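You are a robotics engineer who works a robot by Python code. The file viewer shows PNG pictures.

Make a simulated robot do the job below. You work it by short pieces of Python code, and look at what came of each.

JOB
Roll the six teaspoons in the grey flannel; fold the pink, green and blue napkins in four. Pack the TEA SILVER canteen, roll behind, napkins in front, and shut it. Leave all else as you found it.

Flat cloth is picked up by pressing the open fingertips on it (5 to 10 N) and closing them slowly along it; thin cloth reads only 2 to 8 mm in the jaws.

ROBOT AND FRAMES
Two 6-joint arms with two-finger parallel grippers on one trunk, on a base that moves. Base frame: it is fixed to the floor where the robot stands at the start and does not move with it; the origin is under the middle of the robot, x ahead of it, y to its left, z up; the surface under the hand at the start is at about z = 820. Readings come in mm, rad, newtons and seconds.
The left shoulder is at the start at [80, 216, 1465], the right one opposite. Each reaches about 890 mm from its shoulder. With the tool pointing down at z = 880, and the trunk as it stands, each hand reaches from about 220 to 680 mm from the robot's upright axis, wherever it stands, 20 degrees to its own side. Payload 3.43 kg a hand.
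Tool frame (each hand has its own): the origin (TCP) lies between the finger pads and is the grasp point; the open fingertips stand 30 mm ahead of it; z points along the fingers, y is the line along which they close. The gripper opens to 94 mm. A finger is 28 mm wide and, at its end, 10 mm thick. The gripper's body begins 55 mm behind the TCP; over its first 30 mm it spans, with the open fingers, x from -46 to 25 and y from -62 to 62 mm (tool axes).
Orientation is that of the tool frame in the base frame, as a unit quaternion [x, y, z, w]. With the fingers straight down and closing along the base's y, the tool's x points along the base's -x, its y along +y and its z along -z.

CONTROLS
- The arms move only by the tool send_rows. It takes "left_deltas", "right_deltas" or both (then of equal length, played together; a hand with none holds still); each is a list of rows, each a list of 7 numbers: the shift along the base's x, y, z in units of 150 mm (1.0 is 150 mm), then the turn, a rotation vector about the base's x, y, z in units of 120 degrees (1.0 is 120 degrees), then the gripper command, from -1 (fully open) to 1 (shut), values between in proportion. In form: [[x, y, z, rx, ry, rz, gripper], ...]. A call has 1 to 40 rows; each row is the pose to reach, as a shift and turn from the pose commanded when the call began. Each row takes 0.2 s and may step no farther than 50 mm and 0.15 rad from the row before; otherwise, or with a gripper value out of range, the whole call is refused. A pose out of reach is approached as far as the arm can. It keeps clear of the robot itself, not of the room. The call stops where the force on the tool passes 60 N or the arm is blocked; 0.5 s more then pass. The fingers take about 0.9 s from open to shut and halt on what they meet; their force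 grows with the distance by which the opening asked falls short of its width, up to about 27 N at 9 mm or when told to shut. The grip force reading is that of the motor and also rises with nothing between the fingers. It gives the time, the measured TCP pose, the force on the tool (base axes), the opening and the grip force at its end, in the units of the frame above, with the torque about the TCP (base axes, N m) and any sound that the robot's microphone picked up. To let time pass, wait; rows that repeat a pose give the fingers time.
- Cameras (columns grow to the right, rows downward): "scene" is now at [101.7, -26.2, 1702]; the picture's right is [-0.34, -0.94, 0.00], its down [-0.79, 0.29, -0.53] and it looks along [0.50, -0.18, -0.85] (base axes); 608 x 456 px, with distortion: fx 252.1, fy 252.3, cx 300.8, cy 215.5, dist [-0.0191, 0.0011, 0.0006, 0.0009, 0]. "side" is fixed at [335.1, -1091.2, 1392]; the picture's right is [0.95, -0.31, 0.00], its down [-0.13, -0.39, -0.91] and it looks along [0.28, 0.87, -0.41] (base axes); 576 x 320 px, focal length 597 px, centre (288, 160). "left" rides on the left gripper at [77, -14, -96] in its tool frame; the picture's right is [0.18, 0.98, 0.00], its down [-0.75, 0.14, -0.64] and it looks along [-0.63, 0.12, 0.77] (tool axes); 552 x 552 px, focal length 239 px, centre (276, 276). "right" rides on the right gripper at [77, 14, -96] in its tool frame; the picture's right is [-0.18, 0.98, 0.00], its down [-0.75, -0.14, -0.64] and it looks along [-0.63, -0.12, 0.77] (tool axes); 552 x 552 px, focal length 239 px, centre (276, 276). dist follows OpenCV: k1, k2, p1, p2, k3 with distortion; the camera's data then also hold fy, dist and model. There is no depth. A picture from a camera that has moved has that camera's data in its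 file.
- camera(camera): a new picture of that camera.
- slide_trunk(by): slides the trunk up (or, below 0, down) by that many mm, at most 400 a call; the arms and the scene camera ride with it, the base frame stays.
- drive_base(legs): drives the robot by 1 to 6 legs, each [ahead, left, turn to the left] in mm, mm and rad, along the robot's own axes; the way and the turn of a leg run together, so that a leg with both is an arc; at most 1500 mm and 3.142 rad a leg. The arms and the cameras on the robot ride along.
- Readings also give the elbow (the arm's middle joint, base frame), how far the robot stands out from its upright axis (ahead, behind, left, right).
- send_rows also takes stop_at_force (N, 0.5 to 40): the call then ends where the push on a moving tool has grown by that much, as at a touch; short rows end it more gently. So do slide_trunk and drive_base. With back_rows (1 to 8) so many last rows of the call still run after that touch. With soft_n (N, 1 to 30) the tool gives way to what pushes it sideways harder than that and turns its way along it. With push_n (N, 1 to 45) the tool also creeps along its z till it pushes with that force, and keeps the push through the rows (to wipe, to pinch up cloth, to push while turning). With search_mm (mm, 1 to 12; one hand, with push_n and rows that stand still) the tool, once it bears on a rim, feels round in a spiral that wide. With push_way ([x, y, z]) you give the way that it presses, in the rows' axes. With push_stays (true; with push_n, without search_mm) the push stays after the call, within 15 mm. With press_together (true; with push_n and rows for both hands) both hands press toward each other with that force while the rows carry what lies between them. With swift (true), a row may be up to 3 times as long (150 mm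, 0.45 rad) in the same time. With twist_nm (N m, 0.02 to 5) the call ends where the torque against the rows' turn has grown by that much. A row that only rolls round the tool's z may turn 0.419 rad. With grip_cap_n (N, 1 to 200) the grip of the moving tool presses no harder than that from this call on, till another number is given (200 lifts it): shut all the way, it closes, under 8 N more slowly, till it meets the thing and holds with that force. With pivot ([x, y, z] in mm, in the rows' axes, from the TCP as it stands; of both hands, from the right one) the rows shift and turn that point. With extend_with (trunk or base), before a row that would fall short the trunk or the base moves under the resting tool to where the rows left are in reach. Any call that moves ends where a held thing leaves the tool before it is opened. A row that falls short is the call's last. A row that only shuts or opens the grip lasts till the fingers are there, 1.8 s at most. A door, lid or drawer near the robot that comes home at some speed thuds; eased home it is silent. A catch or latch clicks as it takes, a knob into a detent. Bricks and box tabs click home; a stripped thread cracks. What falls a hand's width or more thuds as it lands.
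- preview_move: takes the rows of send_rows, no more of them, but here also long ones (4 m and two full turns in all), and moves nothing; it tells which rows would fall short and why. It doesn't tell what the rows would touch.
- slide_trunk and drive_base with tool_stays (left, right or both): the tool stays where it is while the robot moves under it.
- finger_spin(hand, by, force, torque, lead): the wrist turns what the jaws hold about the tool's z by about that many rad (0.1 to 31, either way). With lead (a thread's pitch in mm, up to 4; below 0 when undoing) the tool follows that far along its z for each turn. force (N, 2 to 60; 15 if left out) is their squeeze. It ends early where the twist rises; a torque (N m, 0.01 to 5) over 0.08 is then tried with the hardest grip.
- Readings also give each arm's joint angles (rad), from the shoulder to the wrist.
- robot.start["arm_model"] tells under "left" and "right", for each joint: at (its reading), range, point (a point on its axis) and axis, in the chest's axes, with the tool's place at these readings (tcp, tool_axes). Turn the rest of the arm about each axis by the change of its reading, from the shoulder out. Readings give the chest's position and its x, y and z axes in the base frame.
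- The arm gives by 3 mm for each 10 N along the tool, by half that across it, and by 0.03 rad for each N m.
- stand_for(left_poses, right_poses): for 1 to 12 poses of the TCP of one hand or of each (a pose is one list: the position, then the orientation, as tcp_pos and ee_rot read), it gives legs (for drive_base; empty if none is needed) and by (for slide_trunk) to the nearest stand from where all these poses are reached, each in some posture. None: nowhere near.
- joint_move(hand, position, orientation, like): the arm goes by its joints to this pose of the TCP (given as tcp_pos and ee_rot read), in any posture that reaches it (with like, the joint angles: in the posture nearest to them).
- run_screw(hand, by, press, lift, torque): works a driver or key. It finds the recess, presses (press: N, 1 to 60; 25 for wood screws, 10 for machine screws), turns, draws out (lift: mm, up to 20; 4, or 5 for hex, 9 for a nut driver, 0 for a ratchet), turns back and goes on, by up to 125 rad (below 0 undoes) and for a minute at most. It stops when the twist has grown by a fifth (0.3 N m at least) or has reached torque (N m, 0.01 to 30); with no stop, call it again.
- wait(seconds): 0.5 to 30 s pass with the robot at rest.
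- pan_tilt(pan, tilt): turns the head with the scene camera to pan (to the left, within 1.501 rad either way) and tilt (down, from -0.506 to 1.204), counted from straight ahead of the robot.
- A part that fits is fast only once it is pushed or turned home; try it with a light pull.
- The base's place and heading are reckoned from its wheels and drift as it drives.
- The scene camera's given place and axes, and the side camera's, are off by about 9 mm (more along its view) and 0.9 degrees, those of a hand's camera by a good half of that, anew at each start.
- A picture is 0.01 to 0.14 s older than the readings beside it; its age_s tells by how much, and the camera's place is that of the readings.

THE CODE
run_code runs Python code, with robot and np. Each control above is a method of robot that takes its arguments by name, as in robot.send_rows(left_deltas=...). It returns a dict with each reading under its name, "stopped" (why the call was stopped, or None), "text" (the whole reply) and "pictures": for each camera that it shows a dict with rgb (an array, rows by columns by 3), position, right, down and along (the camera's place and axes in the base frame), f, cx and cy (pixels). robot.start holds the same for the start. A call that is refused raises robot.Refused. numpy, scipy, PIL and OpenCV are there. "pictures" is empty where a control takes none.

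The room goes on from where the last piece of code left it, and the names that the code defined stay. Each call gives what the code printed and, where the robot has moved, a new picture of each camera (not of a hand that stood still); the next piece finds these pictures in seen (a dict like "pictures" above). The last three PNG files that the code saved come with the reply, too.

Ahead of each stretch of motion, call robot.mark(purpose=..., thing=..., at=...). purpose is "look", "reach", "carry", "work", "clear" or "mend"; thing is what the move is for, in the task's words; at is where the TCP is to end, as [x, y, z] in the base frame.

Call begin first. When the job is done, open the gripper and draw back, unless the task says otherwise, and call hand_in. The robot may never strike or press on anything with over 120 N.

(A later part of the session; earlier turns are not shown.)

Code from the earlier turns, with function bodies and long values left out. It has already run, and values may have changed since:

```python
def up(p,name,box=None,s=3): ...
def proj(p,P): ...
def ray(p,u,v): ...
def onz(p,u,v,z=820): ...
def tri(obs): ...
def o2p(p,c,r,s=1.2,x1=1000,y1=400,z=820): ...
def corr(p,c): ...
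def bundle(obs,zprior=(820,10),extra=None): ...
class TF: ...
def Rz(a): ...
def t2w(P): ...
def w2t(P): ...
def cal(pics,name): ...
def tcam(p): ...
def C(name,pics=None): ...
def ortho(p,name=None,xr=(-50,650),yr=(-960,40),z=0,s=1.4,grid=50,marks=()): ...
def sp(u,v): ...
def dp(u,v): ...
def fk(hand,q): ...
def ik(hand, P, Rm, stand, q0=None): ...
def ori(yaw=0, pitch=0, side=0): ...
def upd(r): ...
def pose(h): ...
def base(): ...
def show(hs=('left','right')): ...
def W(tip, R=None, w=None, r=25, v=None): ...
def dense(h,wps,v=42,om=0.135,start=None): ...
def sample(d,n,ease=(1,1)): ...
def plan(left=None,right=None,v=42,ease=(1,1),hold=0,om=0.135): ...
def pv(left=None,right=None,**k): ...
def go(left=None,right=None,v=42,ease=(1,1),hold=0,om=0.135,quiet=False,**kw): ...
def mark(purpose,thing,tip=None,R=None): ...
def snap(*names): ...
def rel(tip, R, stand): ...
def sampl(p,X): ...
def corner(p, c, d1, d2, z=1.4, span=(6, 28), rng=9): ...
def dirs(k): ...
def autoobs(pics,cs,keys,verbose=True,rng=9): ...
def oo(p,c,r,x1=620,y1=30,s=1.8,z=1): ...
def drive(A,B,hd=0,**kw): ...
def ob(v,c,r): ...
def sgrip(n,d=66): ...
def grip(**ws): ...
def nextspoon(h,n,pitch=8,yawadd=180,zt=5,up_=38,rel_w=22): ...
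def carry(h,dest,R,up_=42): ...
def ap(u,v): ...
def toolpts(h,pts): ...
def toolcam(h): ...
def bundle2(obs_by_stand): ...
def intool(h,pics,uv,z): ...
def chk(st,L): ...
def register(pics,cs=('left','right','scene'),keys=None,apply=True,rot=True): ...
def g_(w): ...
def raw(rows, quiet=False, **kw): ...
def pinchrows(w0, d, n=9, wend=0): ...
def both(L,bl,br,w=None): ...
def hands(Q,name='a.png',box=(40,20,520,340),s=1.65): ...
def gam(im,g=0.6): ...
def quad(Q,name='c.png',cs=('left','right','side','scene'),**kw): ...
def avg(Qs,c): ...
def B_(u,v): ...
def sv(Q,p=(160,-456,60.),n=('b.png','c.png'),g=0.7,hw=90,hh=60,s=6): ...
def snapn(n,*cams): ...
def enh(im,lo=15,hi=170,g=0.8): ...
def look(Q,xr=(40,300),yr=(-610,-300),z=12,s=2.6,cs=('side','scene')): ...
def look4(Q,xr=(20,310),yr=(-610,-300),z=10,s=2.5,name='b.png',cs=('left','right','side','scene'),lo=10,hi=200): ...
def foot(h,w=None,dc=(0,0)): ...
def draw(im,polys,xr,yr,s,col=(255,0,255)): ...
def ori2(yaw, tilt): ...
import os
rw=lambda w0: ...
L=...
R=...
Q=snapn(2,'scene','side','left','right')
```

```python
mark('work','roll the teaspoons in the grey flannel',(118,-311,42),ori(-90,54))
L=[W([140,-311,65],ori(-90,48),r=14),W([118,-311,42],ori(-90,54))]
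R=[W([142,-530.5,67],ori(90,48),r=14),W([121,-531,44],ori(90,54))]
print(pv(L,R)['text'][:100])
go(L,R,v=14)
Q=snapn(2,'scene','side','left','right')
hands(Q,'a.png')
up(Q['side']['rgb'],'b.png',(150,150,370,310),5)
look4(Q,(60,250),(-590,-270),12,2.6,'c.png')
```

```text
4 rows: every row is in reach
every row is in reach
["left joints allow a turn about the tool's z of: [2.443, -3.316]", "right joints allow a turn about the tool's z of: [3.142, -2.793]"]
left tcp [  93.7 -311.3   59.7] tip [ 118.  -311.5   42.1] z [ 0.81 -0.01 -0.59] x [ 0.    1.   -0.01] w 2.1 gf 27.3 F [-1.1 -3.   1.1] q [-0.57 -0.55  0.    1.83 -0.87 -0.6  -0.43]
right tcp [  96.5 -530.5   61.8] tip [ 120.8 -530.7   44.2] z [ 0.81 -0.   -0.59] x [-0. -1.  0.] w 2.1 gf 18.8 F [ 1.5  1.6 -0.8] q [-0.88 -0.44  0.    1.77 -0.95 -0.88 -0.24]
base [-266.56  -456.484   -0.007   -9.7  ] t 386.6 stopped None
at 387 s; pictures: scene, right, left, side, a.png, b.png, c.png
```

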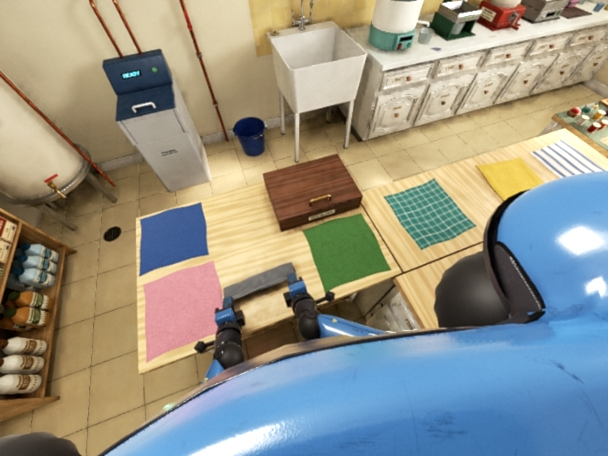

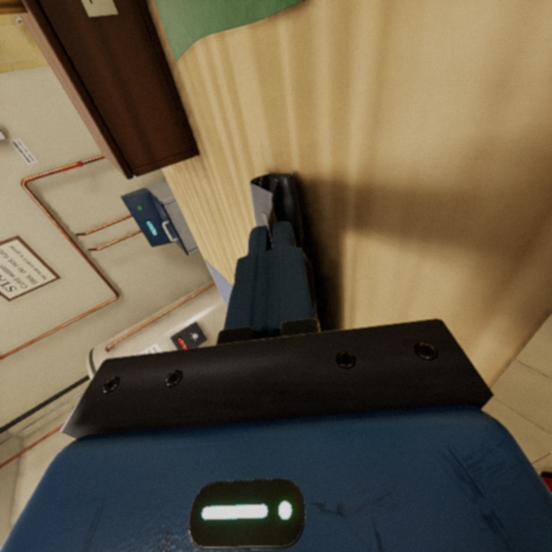

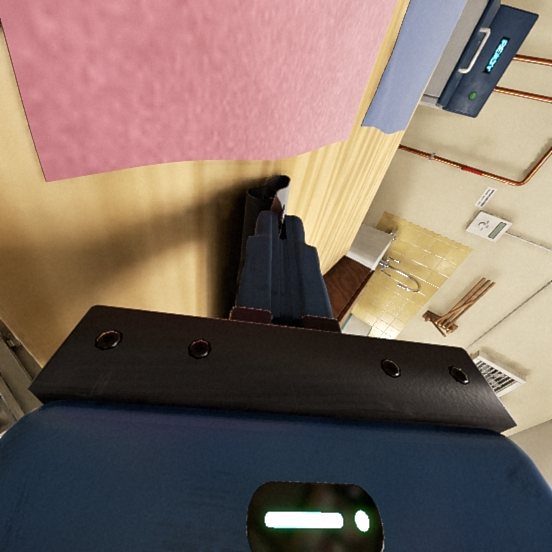

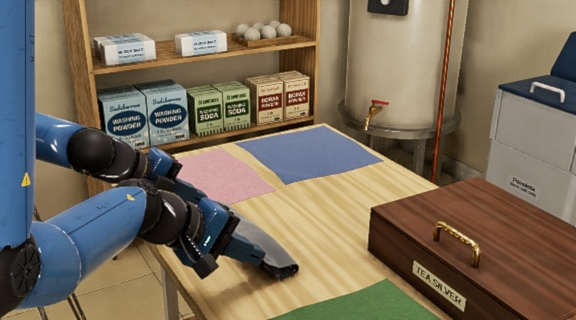

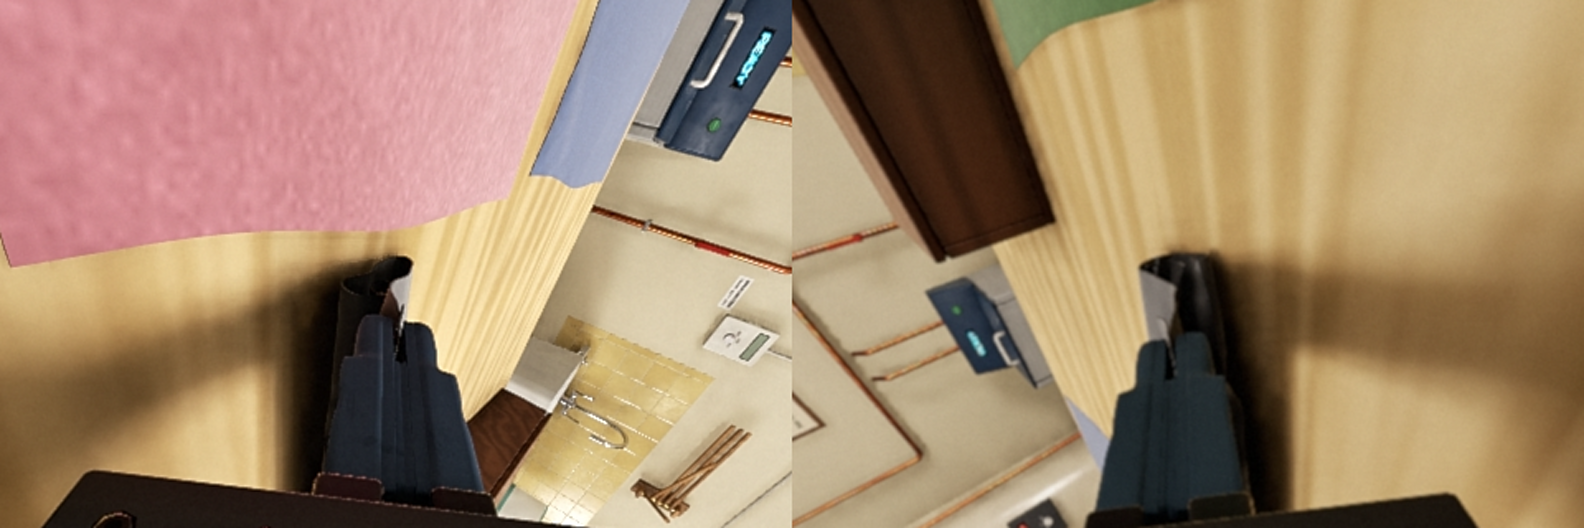

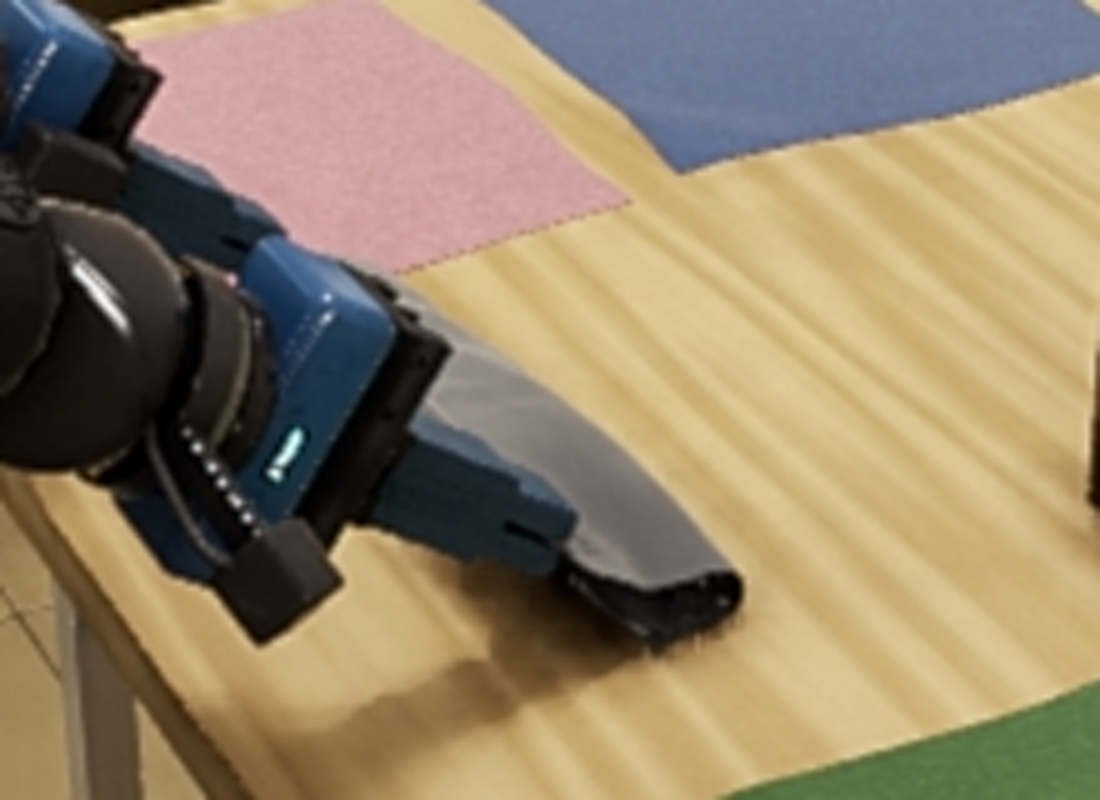

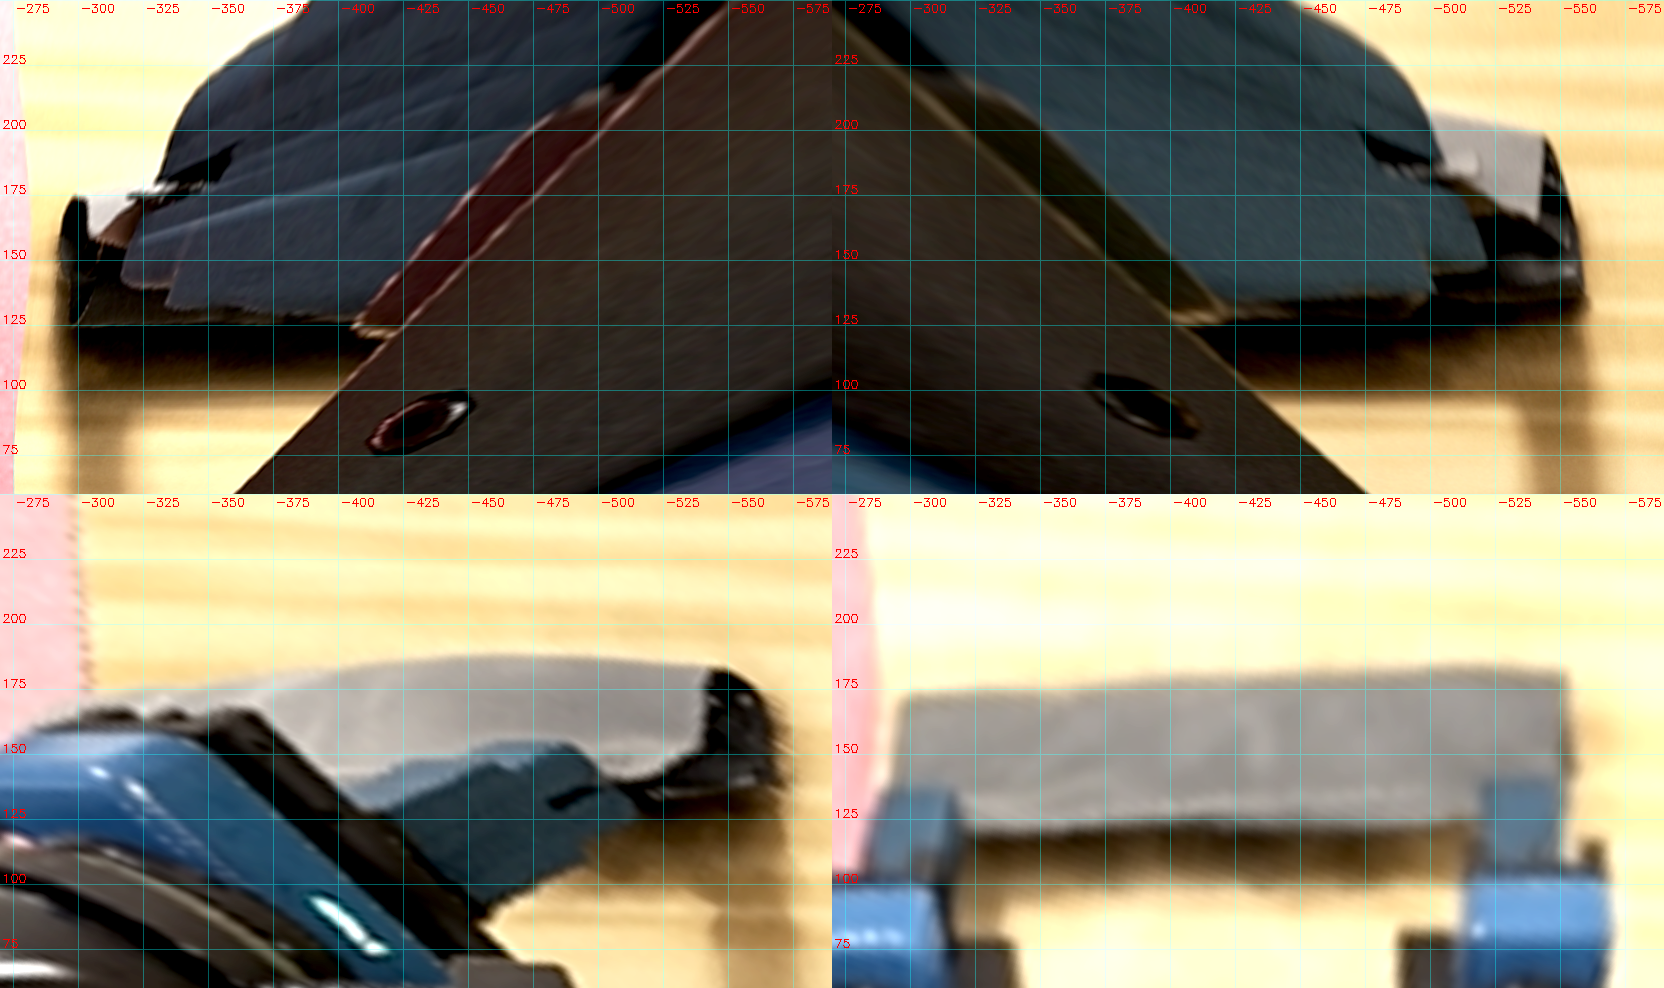

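```python
mark('work','roll the teaspoons in the grey flannel',(112,-311,14),ori(-90,50))
L=[W([111,-311,28],ori(-90,53),r=8),W([111,-311,14],ori(-90,50))]
R=[W([115,-531,29],ori(90,53),r=8),W([116,-531,14],ori(90,50))]
print(pv(L,R)['text'][:100])
go(L,R,v=10)
Q=snapn(3,'scene','side','left','right')
hands(Q,'a.png',(140,120,420,330),2.8)
up(Q['side']['rgb'],'b.png',(150,150,370,310),5)
look(Q,(60,250),(-590,-270),12,2.6)
os.rename('b.png','c.png');up(Q['side']['rgb'],'b.png',(150,150,370,310),5)
```

```text
1 rows: every row is in reach
every row is in reach
["left joints allow a turn about the tool's z of: [2.443, -3.491]", "right joints allow a turn about the tool's z of: [3.142, -2.618]"]
left tcp [  88.2 -311.1   33.3] tip [ 111.2 -310.9   14.1] z [ 0.77  0.01 -0.64] x [-0.01  1.    0.01] w 2.1 gf 26.9 F [-0.1 -3.4  2.4] q [-0.57 -0.52  0.    1.76 -0.82 -0.62 -0.46]
right tcp [  92.2 -530.6   33.3] tip [ 115.1 -530.6   14. ] z [ 0.77 -0.   -0.64] x [-0. -1. -0.] w 2.1 gf 18.6 F [0.7 1.5 0.2] q [-0.85 -0.41  0.    1.7  -0.87 -0.85 -0.26]
base [-266.56  -456.484   -0.007   -9.7  ] t 388.1 stopped None
at 388 s; pictures: scene, right, left, side, a.png, c.png, b.png
```

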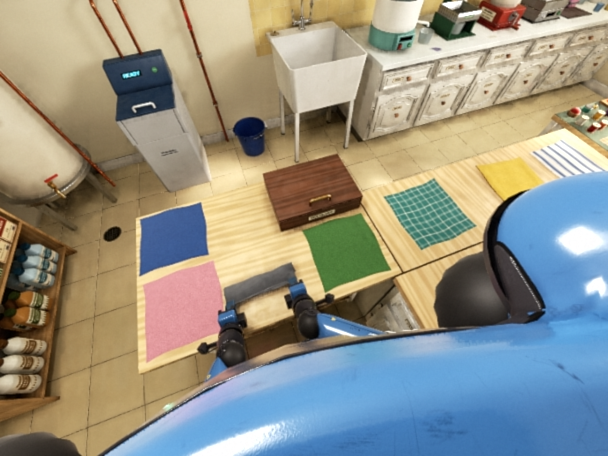

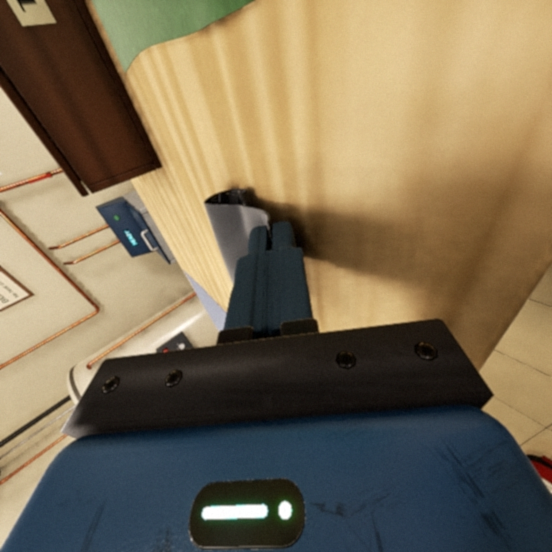

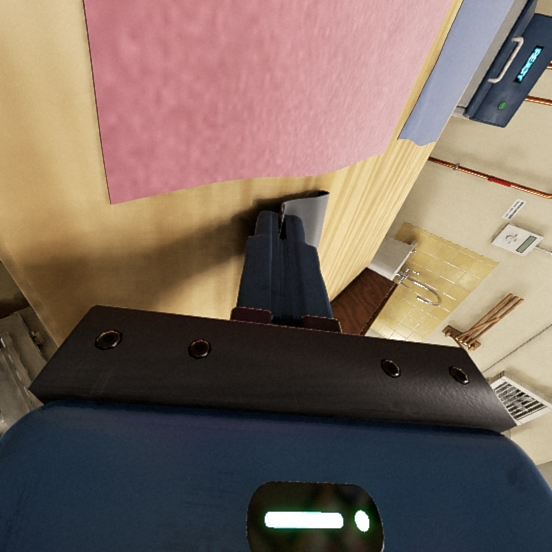

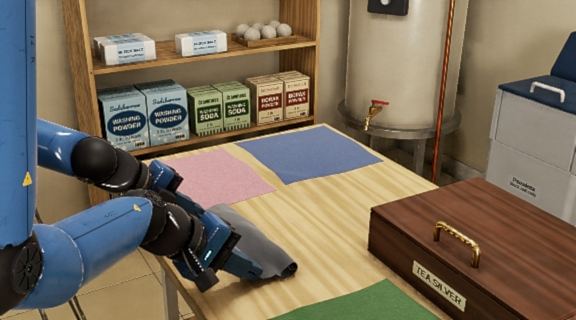

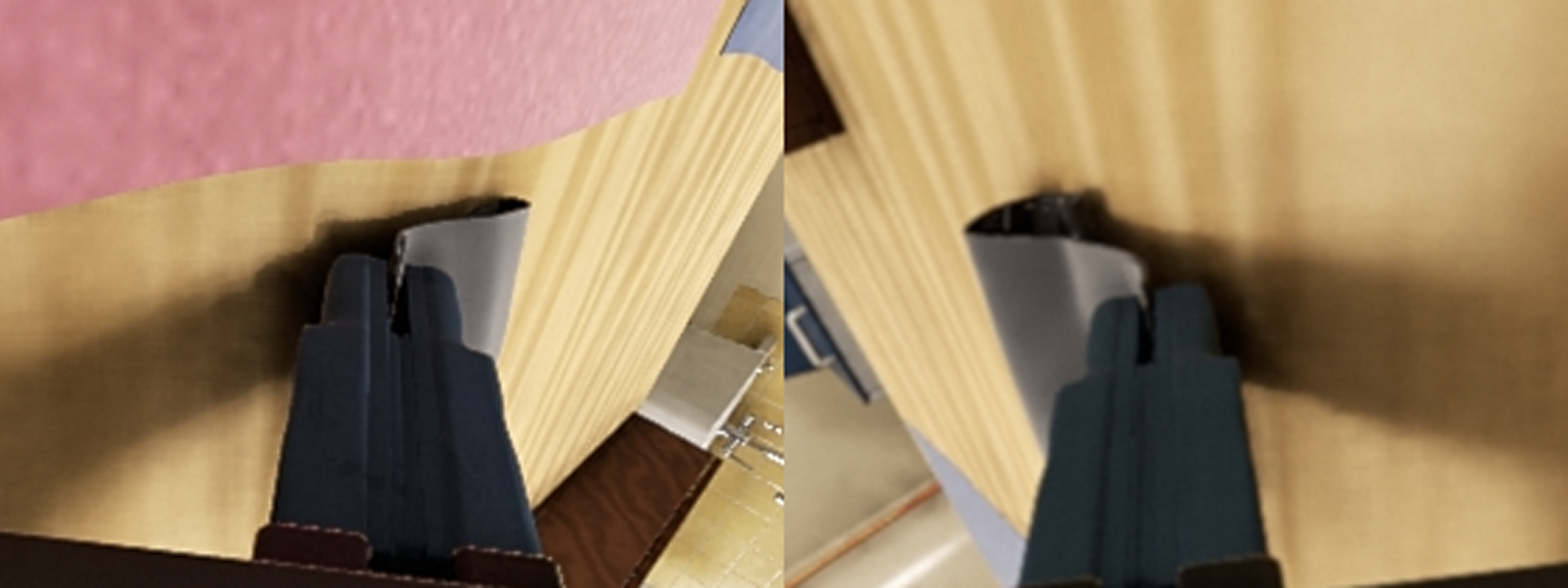

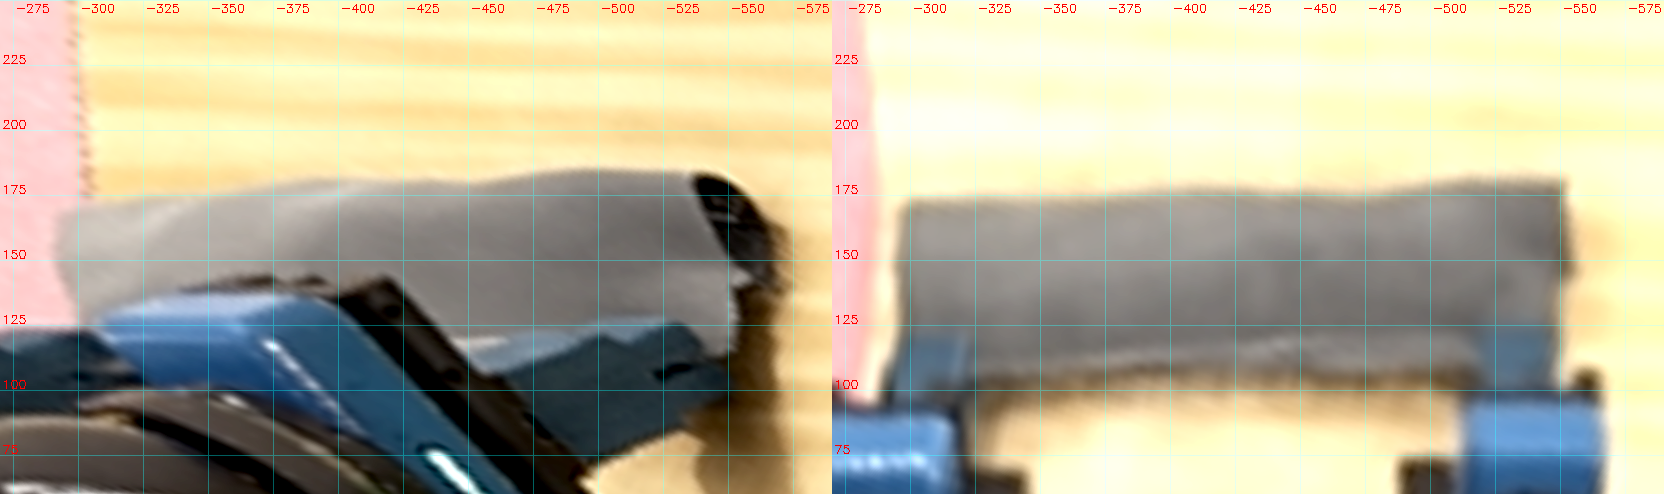

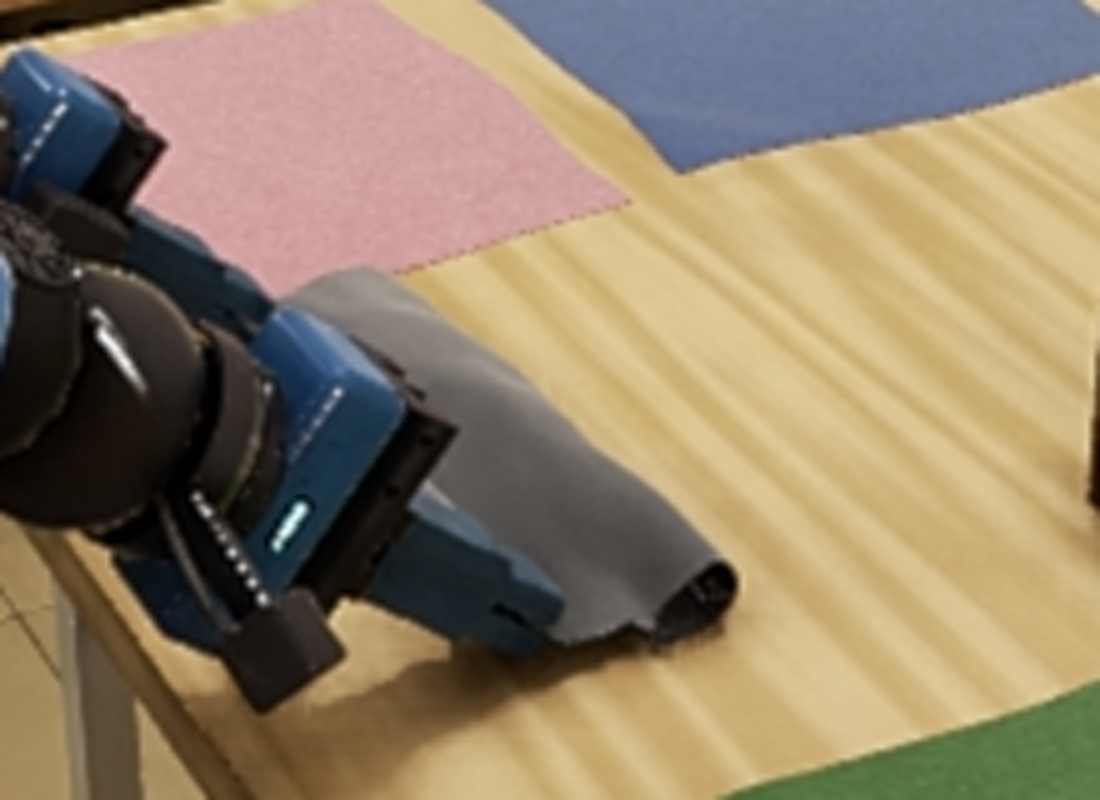

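```python
mark('clear','grey flannel roll',(80,-305,70),ori(-90,25))
L=[W([110,-311,16],ori(-90,50),13,r=2,v=2)]
R=[W([114,-531,16],ori(90,50),13,r=2,v=2)]
go(L,R,quiet=True,hold=1)
L=[W([88,-311,26],ori(-90,48),14,r=10,v=14),W([90,-300,75],ori(-90,25),22)]
R=[W([92,-531,26],ori(90,48),14,r=10,v=14),W([92,-545,75],ori(90,25),22)]
go(L,R,v=28)
Q=snapn(4,'scene','side','left','right')
hands(Q,'a.png')
up(Q['side']['rgb'],'b.png',(150,150,370,310),5)
look4(Q,(60,250),(-590,-270),12,2.6,'c.png')
```

```text
["left joints allow a turn about the tool's z of: [2.443, -3.491]", "right joints allow a turn about the tool's z of: [3.142, -2.618]"]
["left joints allow a turn about the tool's z of: [1.745, -4.189]", "right joints allow a turn about the tool's z of: [3.84, -1.92]"]
left tcp [  77.6 -300.6  102.9] tip [  90.3 -300.8   75.7] z [ 0.42 -0.01 -0.91] x [ 0.01  1.   -0.  ] w 21.1 gf 0.0 F [-0.4 -1.2 -0.5] q [-0.34 -0.48  0.    2.14 -0.14 -1.25 -1.22]
right tcp [  79.2 -544.9  102.5] tip [  91.9 -544.6   75.4] z [ 0.43  0.01 -0.9 ] x [ 0.   -1.   -0.01] w 22.9 gf 0.1 F [-0.6 -0.2 -1.2] q [-0.6  -0.39  0.    2.08 -0.24 -1.32 -0.96]
base [-266.56  -456.484   -0.007   -9.7  ] t 391.0 stopped None
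at 391 s; pictures: scene, right, left, side, a.png, b.png, c.png
```

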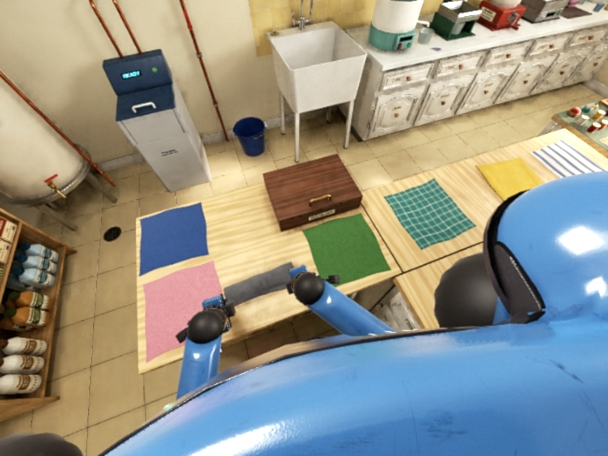

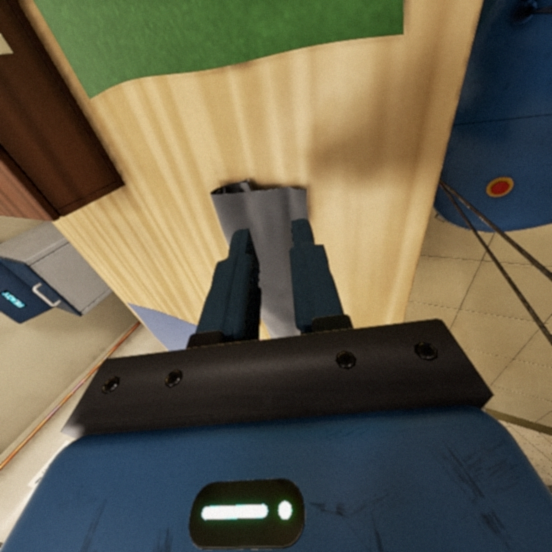

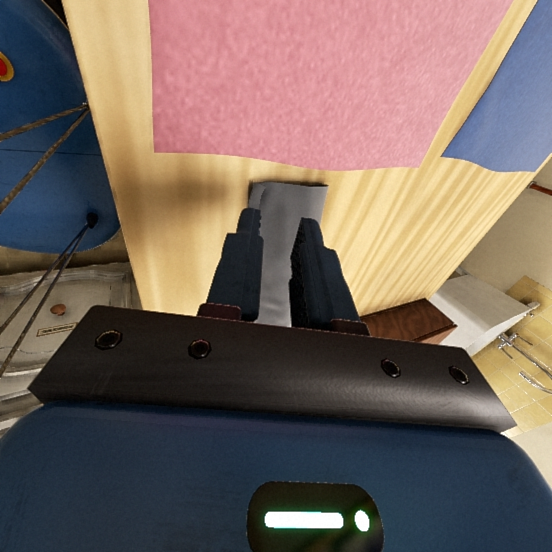

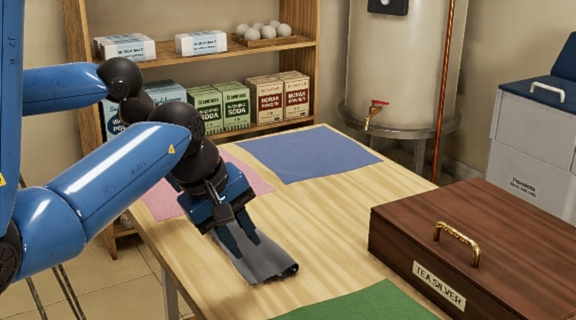

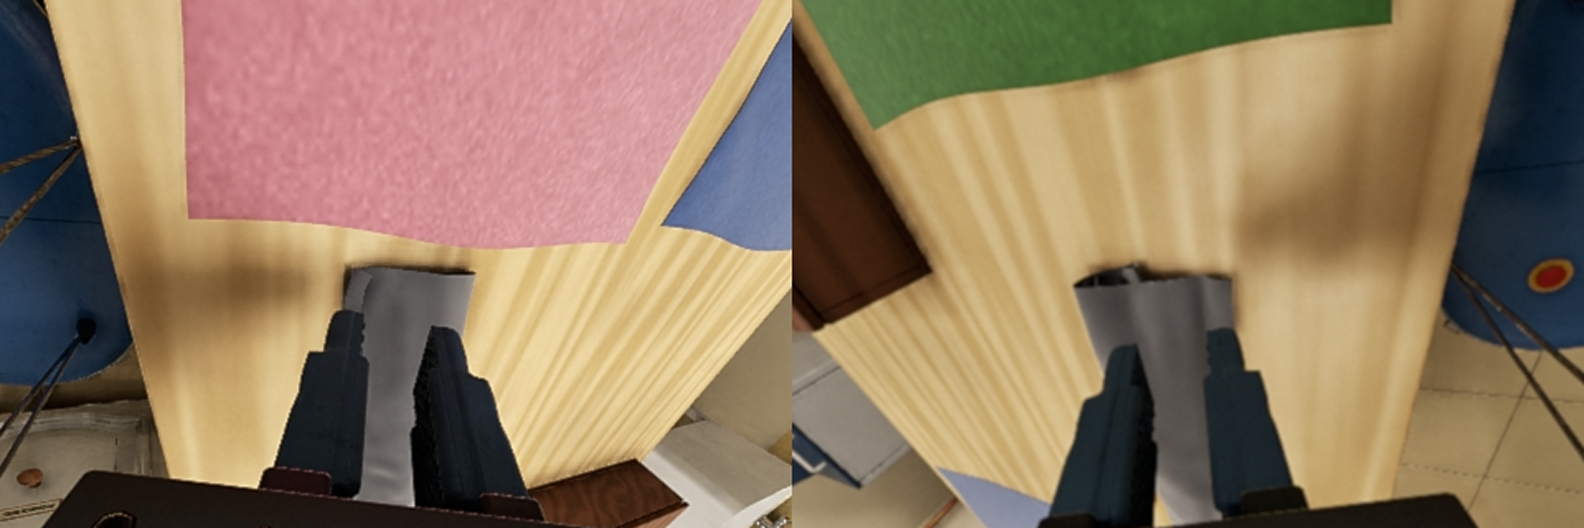

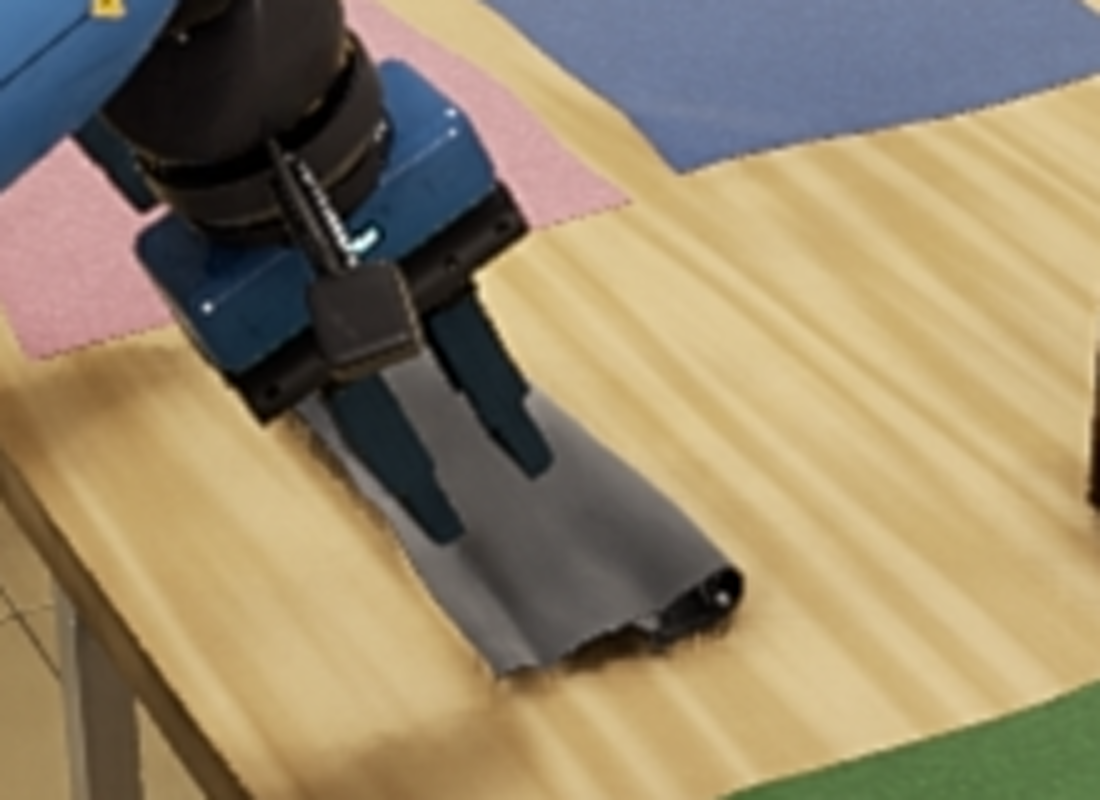

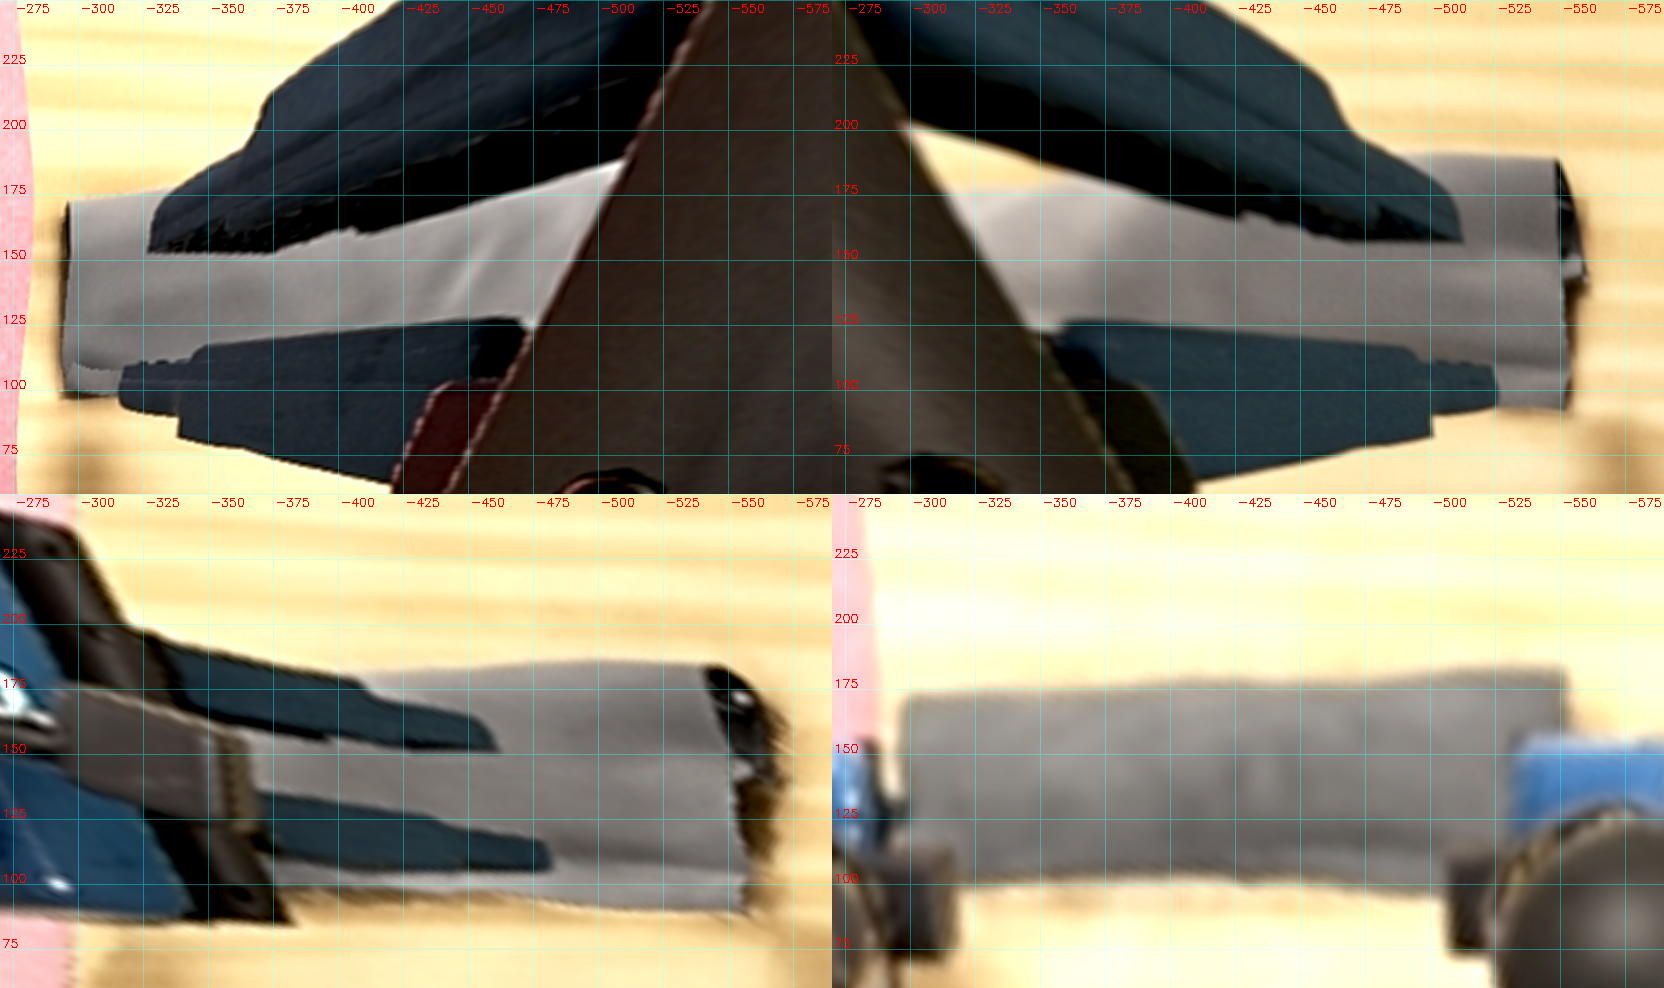

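```python
mark('reach','ends of the flannel roll',(150,-310,2.8),ori(-90))
L=[W([149,-310,48],ori(-90,0),58,r=15),W([149,-310,2.9],ori(-90),58,v=18)]
R=[W([160,-539,48],ori(90,0),56,r=15),W([160,-539,2.9],ori(90),56,v=18)]
go(L,R,v=26)
Q=snapn(3,'side','left','right')
hands(Q,'a.png',(120,120,440,330),2.5)
up(Q['side']['rgb'],'b.png',(150,150,370,310),5)
```

```text
["left joints allow a turn about the tool's z of: [1.571, -4.363]", "right joints allow a turn about the tool's z of: [4.189, -1.745]"]
left tcp [ 149.4 -309.6   32.1] tip [ 149.3 -309.4    2.1] z [-0.    0.01 -1.  ] x [-0.    1.    0.01] w 58.8 gf 0.1 F [ 0.9 -0.8  0.9] q [-0.22 -0.03  0.    1.61 -0.   -1.58 -1.35]
right tcp [ 160.3 -538.8   32.8] tip [ 160.3 -539.2    2.8] z [ 0.   -0.01 -1.  ] x [ 0.   -1.    0.01] w 56.2 gf 0.0 F [0.3 0.1 1.9] q [-0.37  0.04  0.    1.53 -0.01 -1.57 -1.21]
base [-266.56  -456.484   -0.007   -9.7  ] t 393.1 stopped None
at 393 s; pictures: scene, right, left, side, a.png, b.png
```

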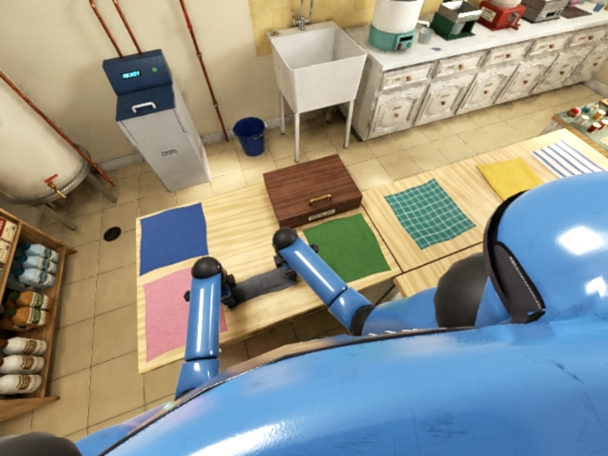

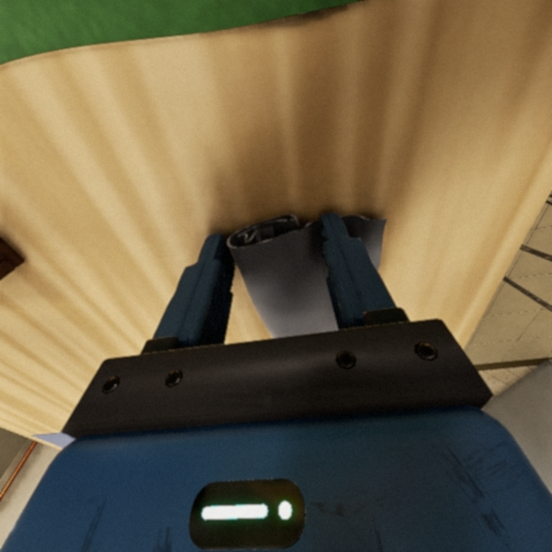

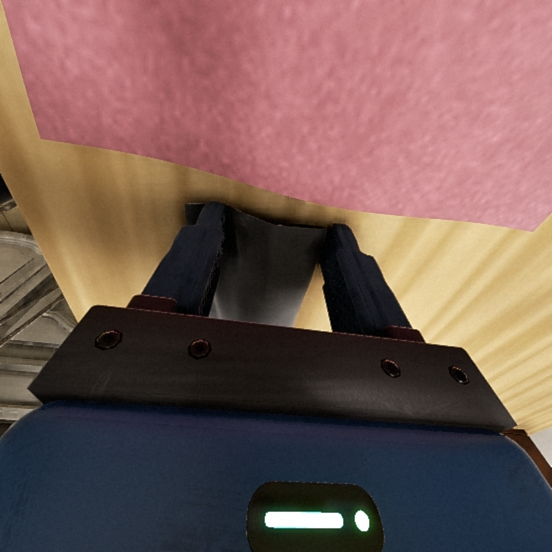

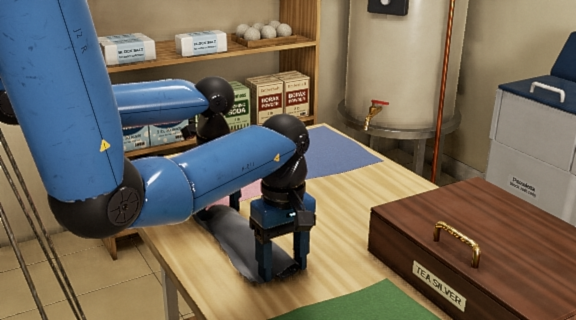

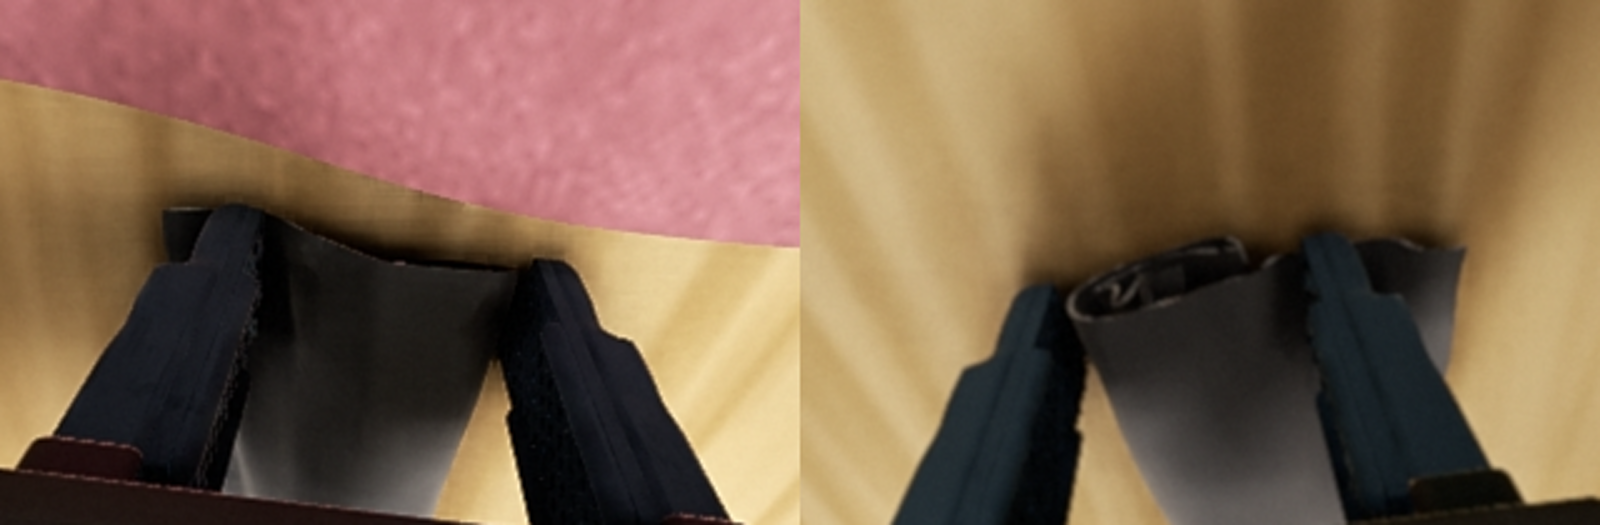

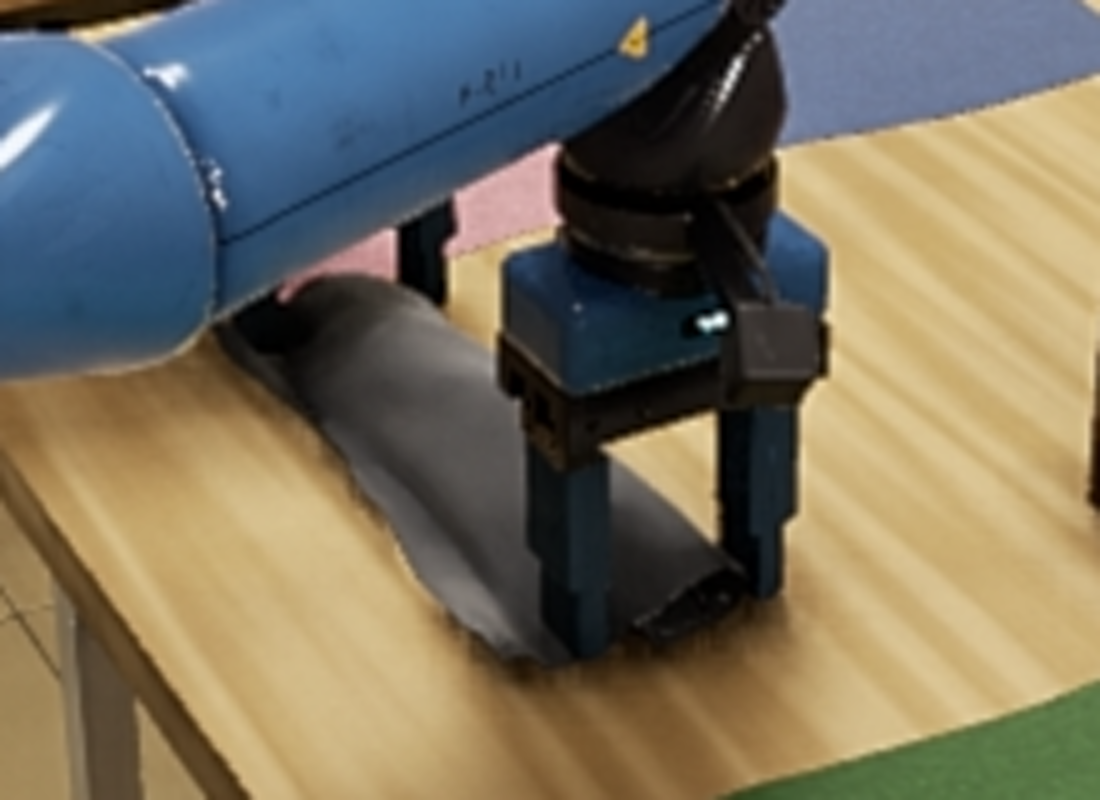

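```python
mark('work','tuck the tail under the flannel roll',(149,-310,3),ori(-90))
rw=lambda w0,dB:[(0,dB*k,0.5,w) for k,w in ((.2,w0*.8),(.4,w0*.6),(.7,w0*.42),(1,w0*.27),(1,0))]
raw({'left':rw(58,-1.5),'right':rw(56,1.5)},grip_cap_n=15)
Q=snapn(3,'side','left','right','scene')
hands(Q,'a.png',(120,120,440,330),2.5)
up(Q['side']['rgb'],'b.png',(150,150,370,310),5)
up(Q['scene']['rgb'],'c.png',(190,230,330,330),7)
```

```text
left tcp [ 149.4 -310.8   33.3] tip [ 149.3 -310.7    3.3] z [-0.  0. -1.] x [-0.  1.  0.] w 6.0 gf 16.3 F [ 0.1 -0.3  1.5] q [-0.22 -0.03  0.    1.61 -0.   -1.58 -1.35]
right tcp [ 160.8 -537.5   34.1] tip [ 160.8 -537.7    4.1] z [-0.   -0.01 -1.  ] x [ 0.   -1.    0.01] w 7.0 gf 14.1 F [-0.4  0.4  2.7] q [-0.37  0.04  0.    1.53 -0.01 -1.58 -1.21]
base [-266.56  -456.484   -0.007   -9.7  ] t 401.8 stopped None
at 406 s; pictures: scene, right, left, side, a.png, b.png, c.png
```

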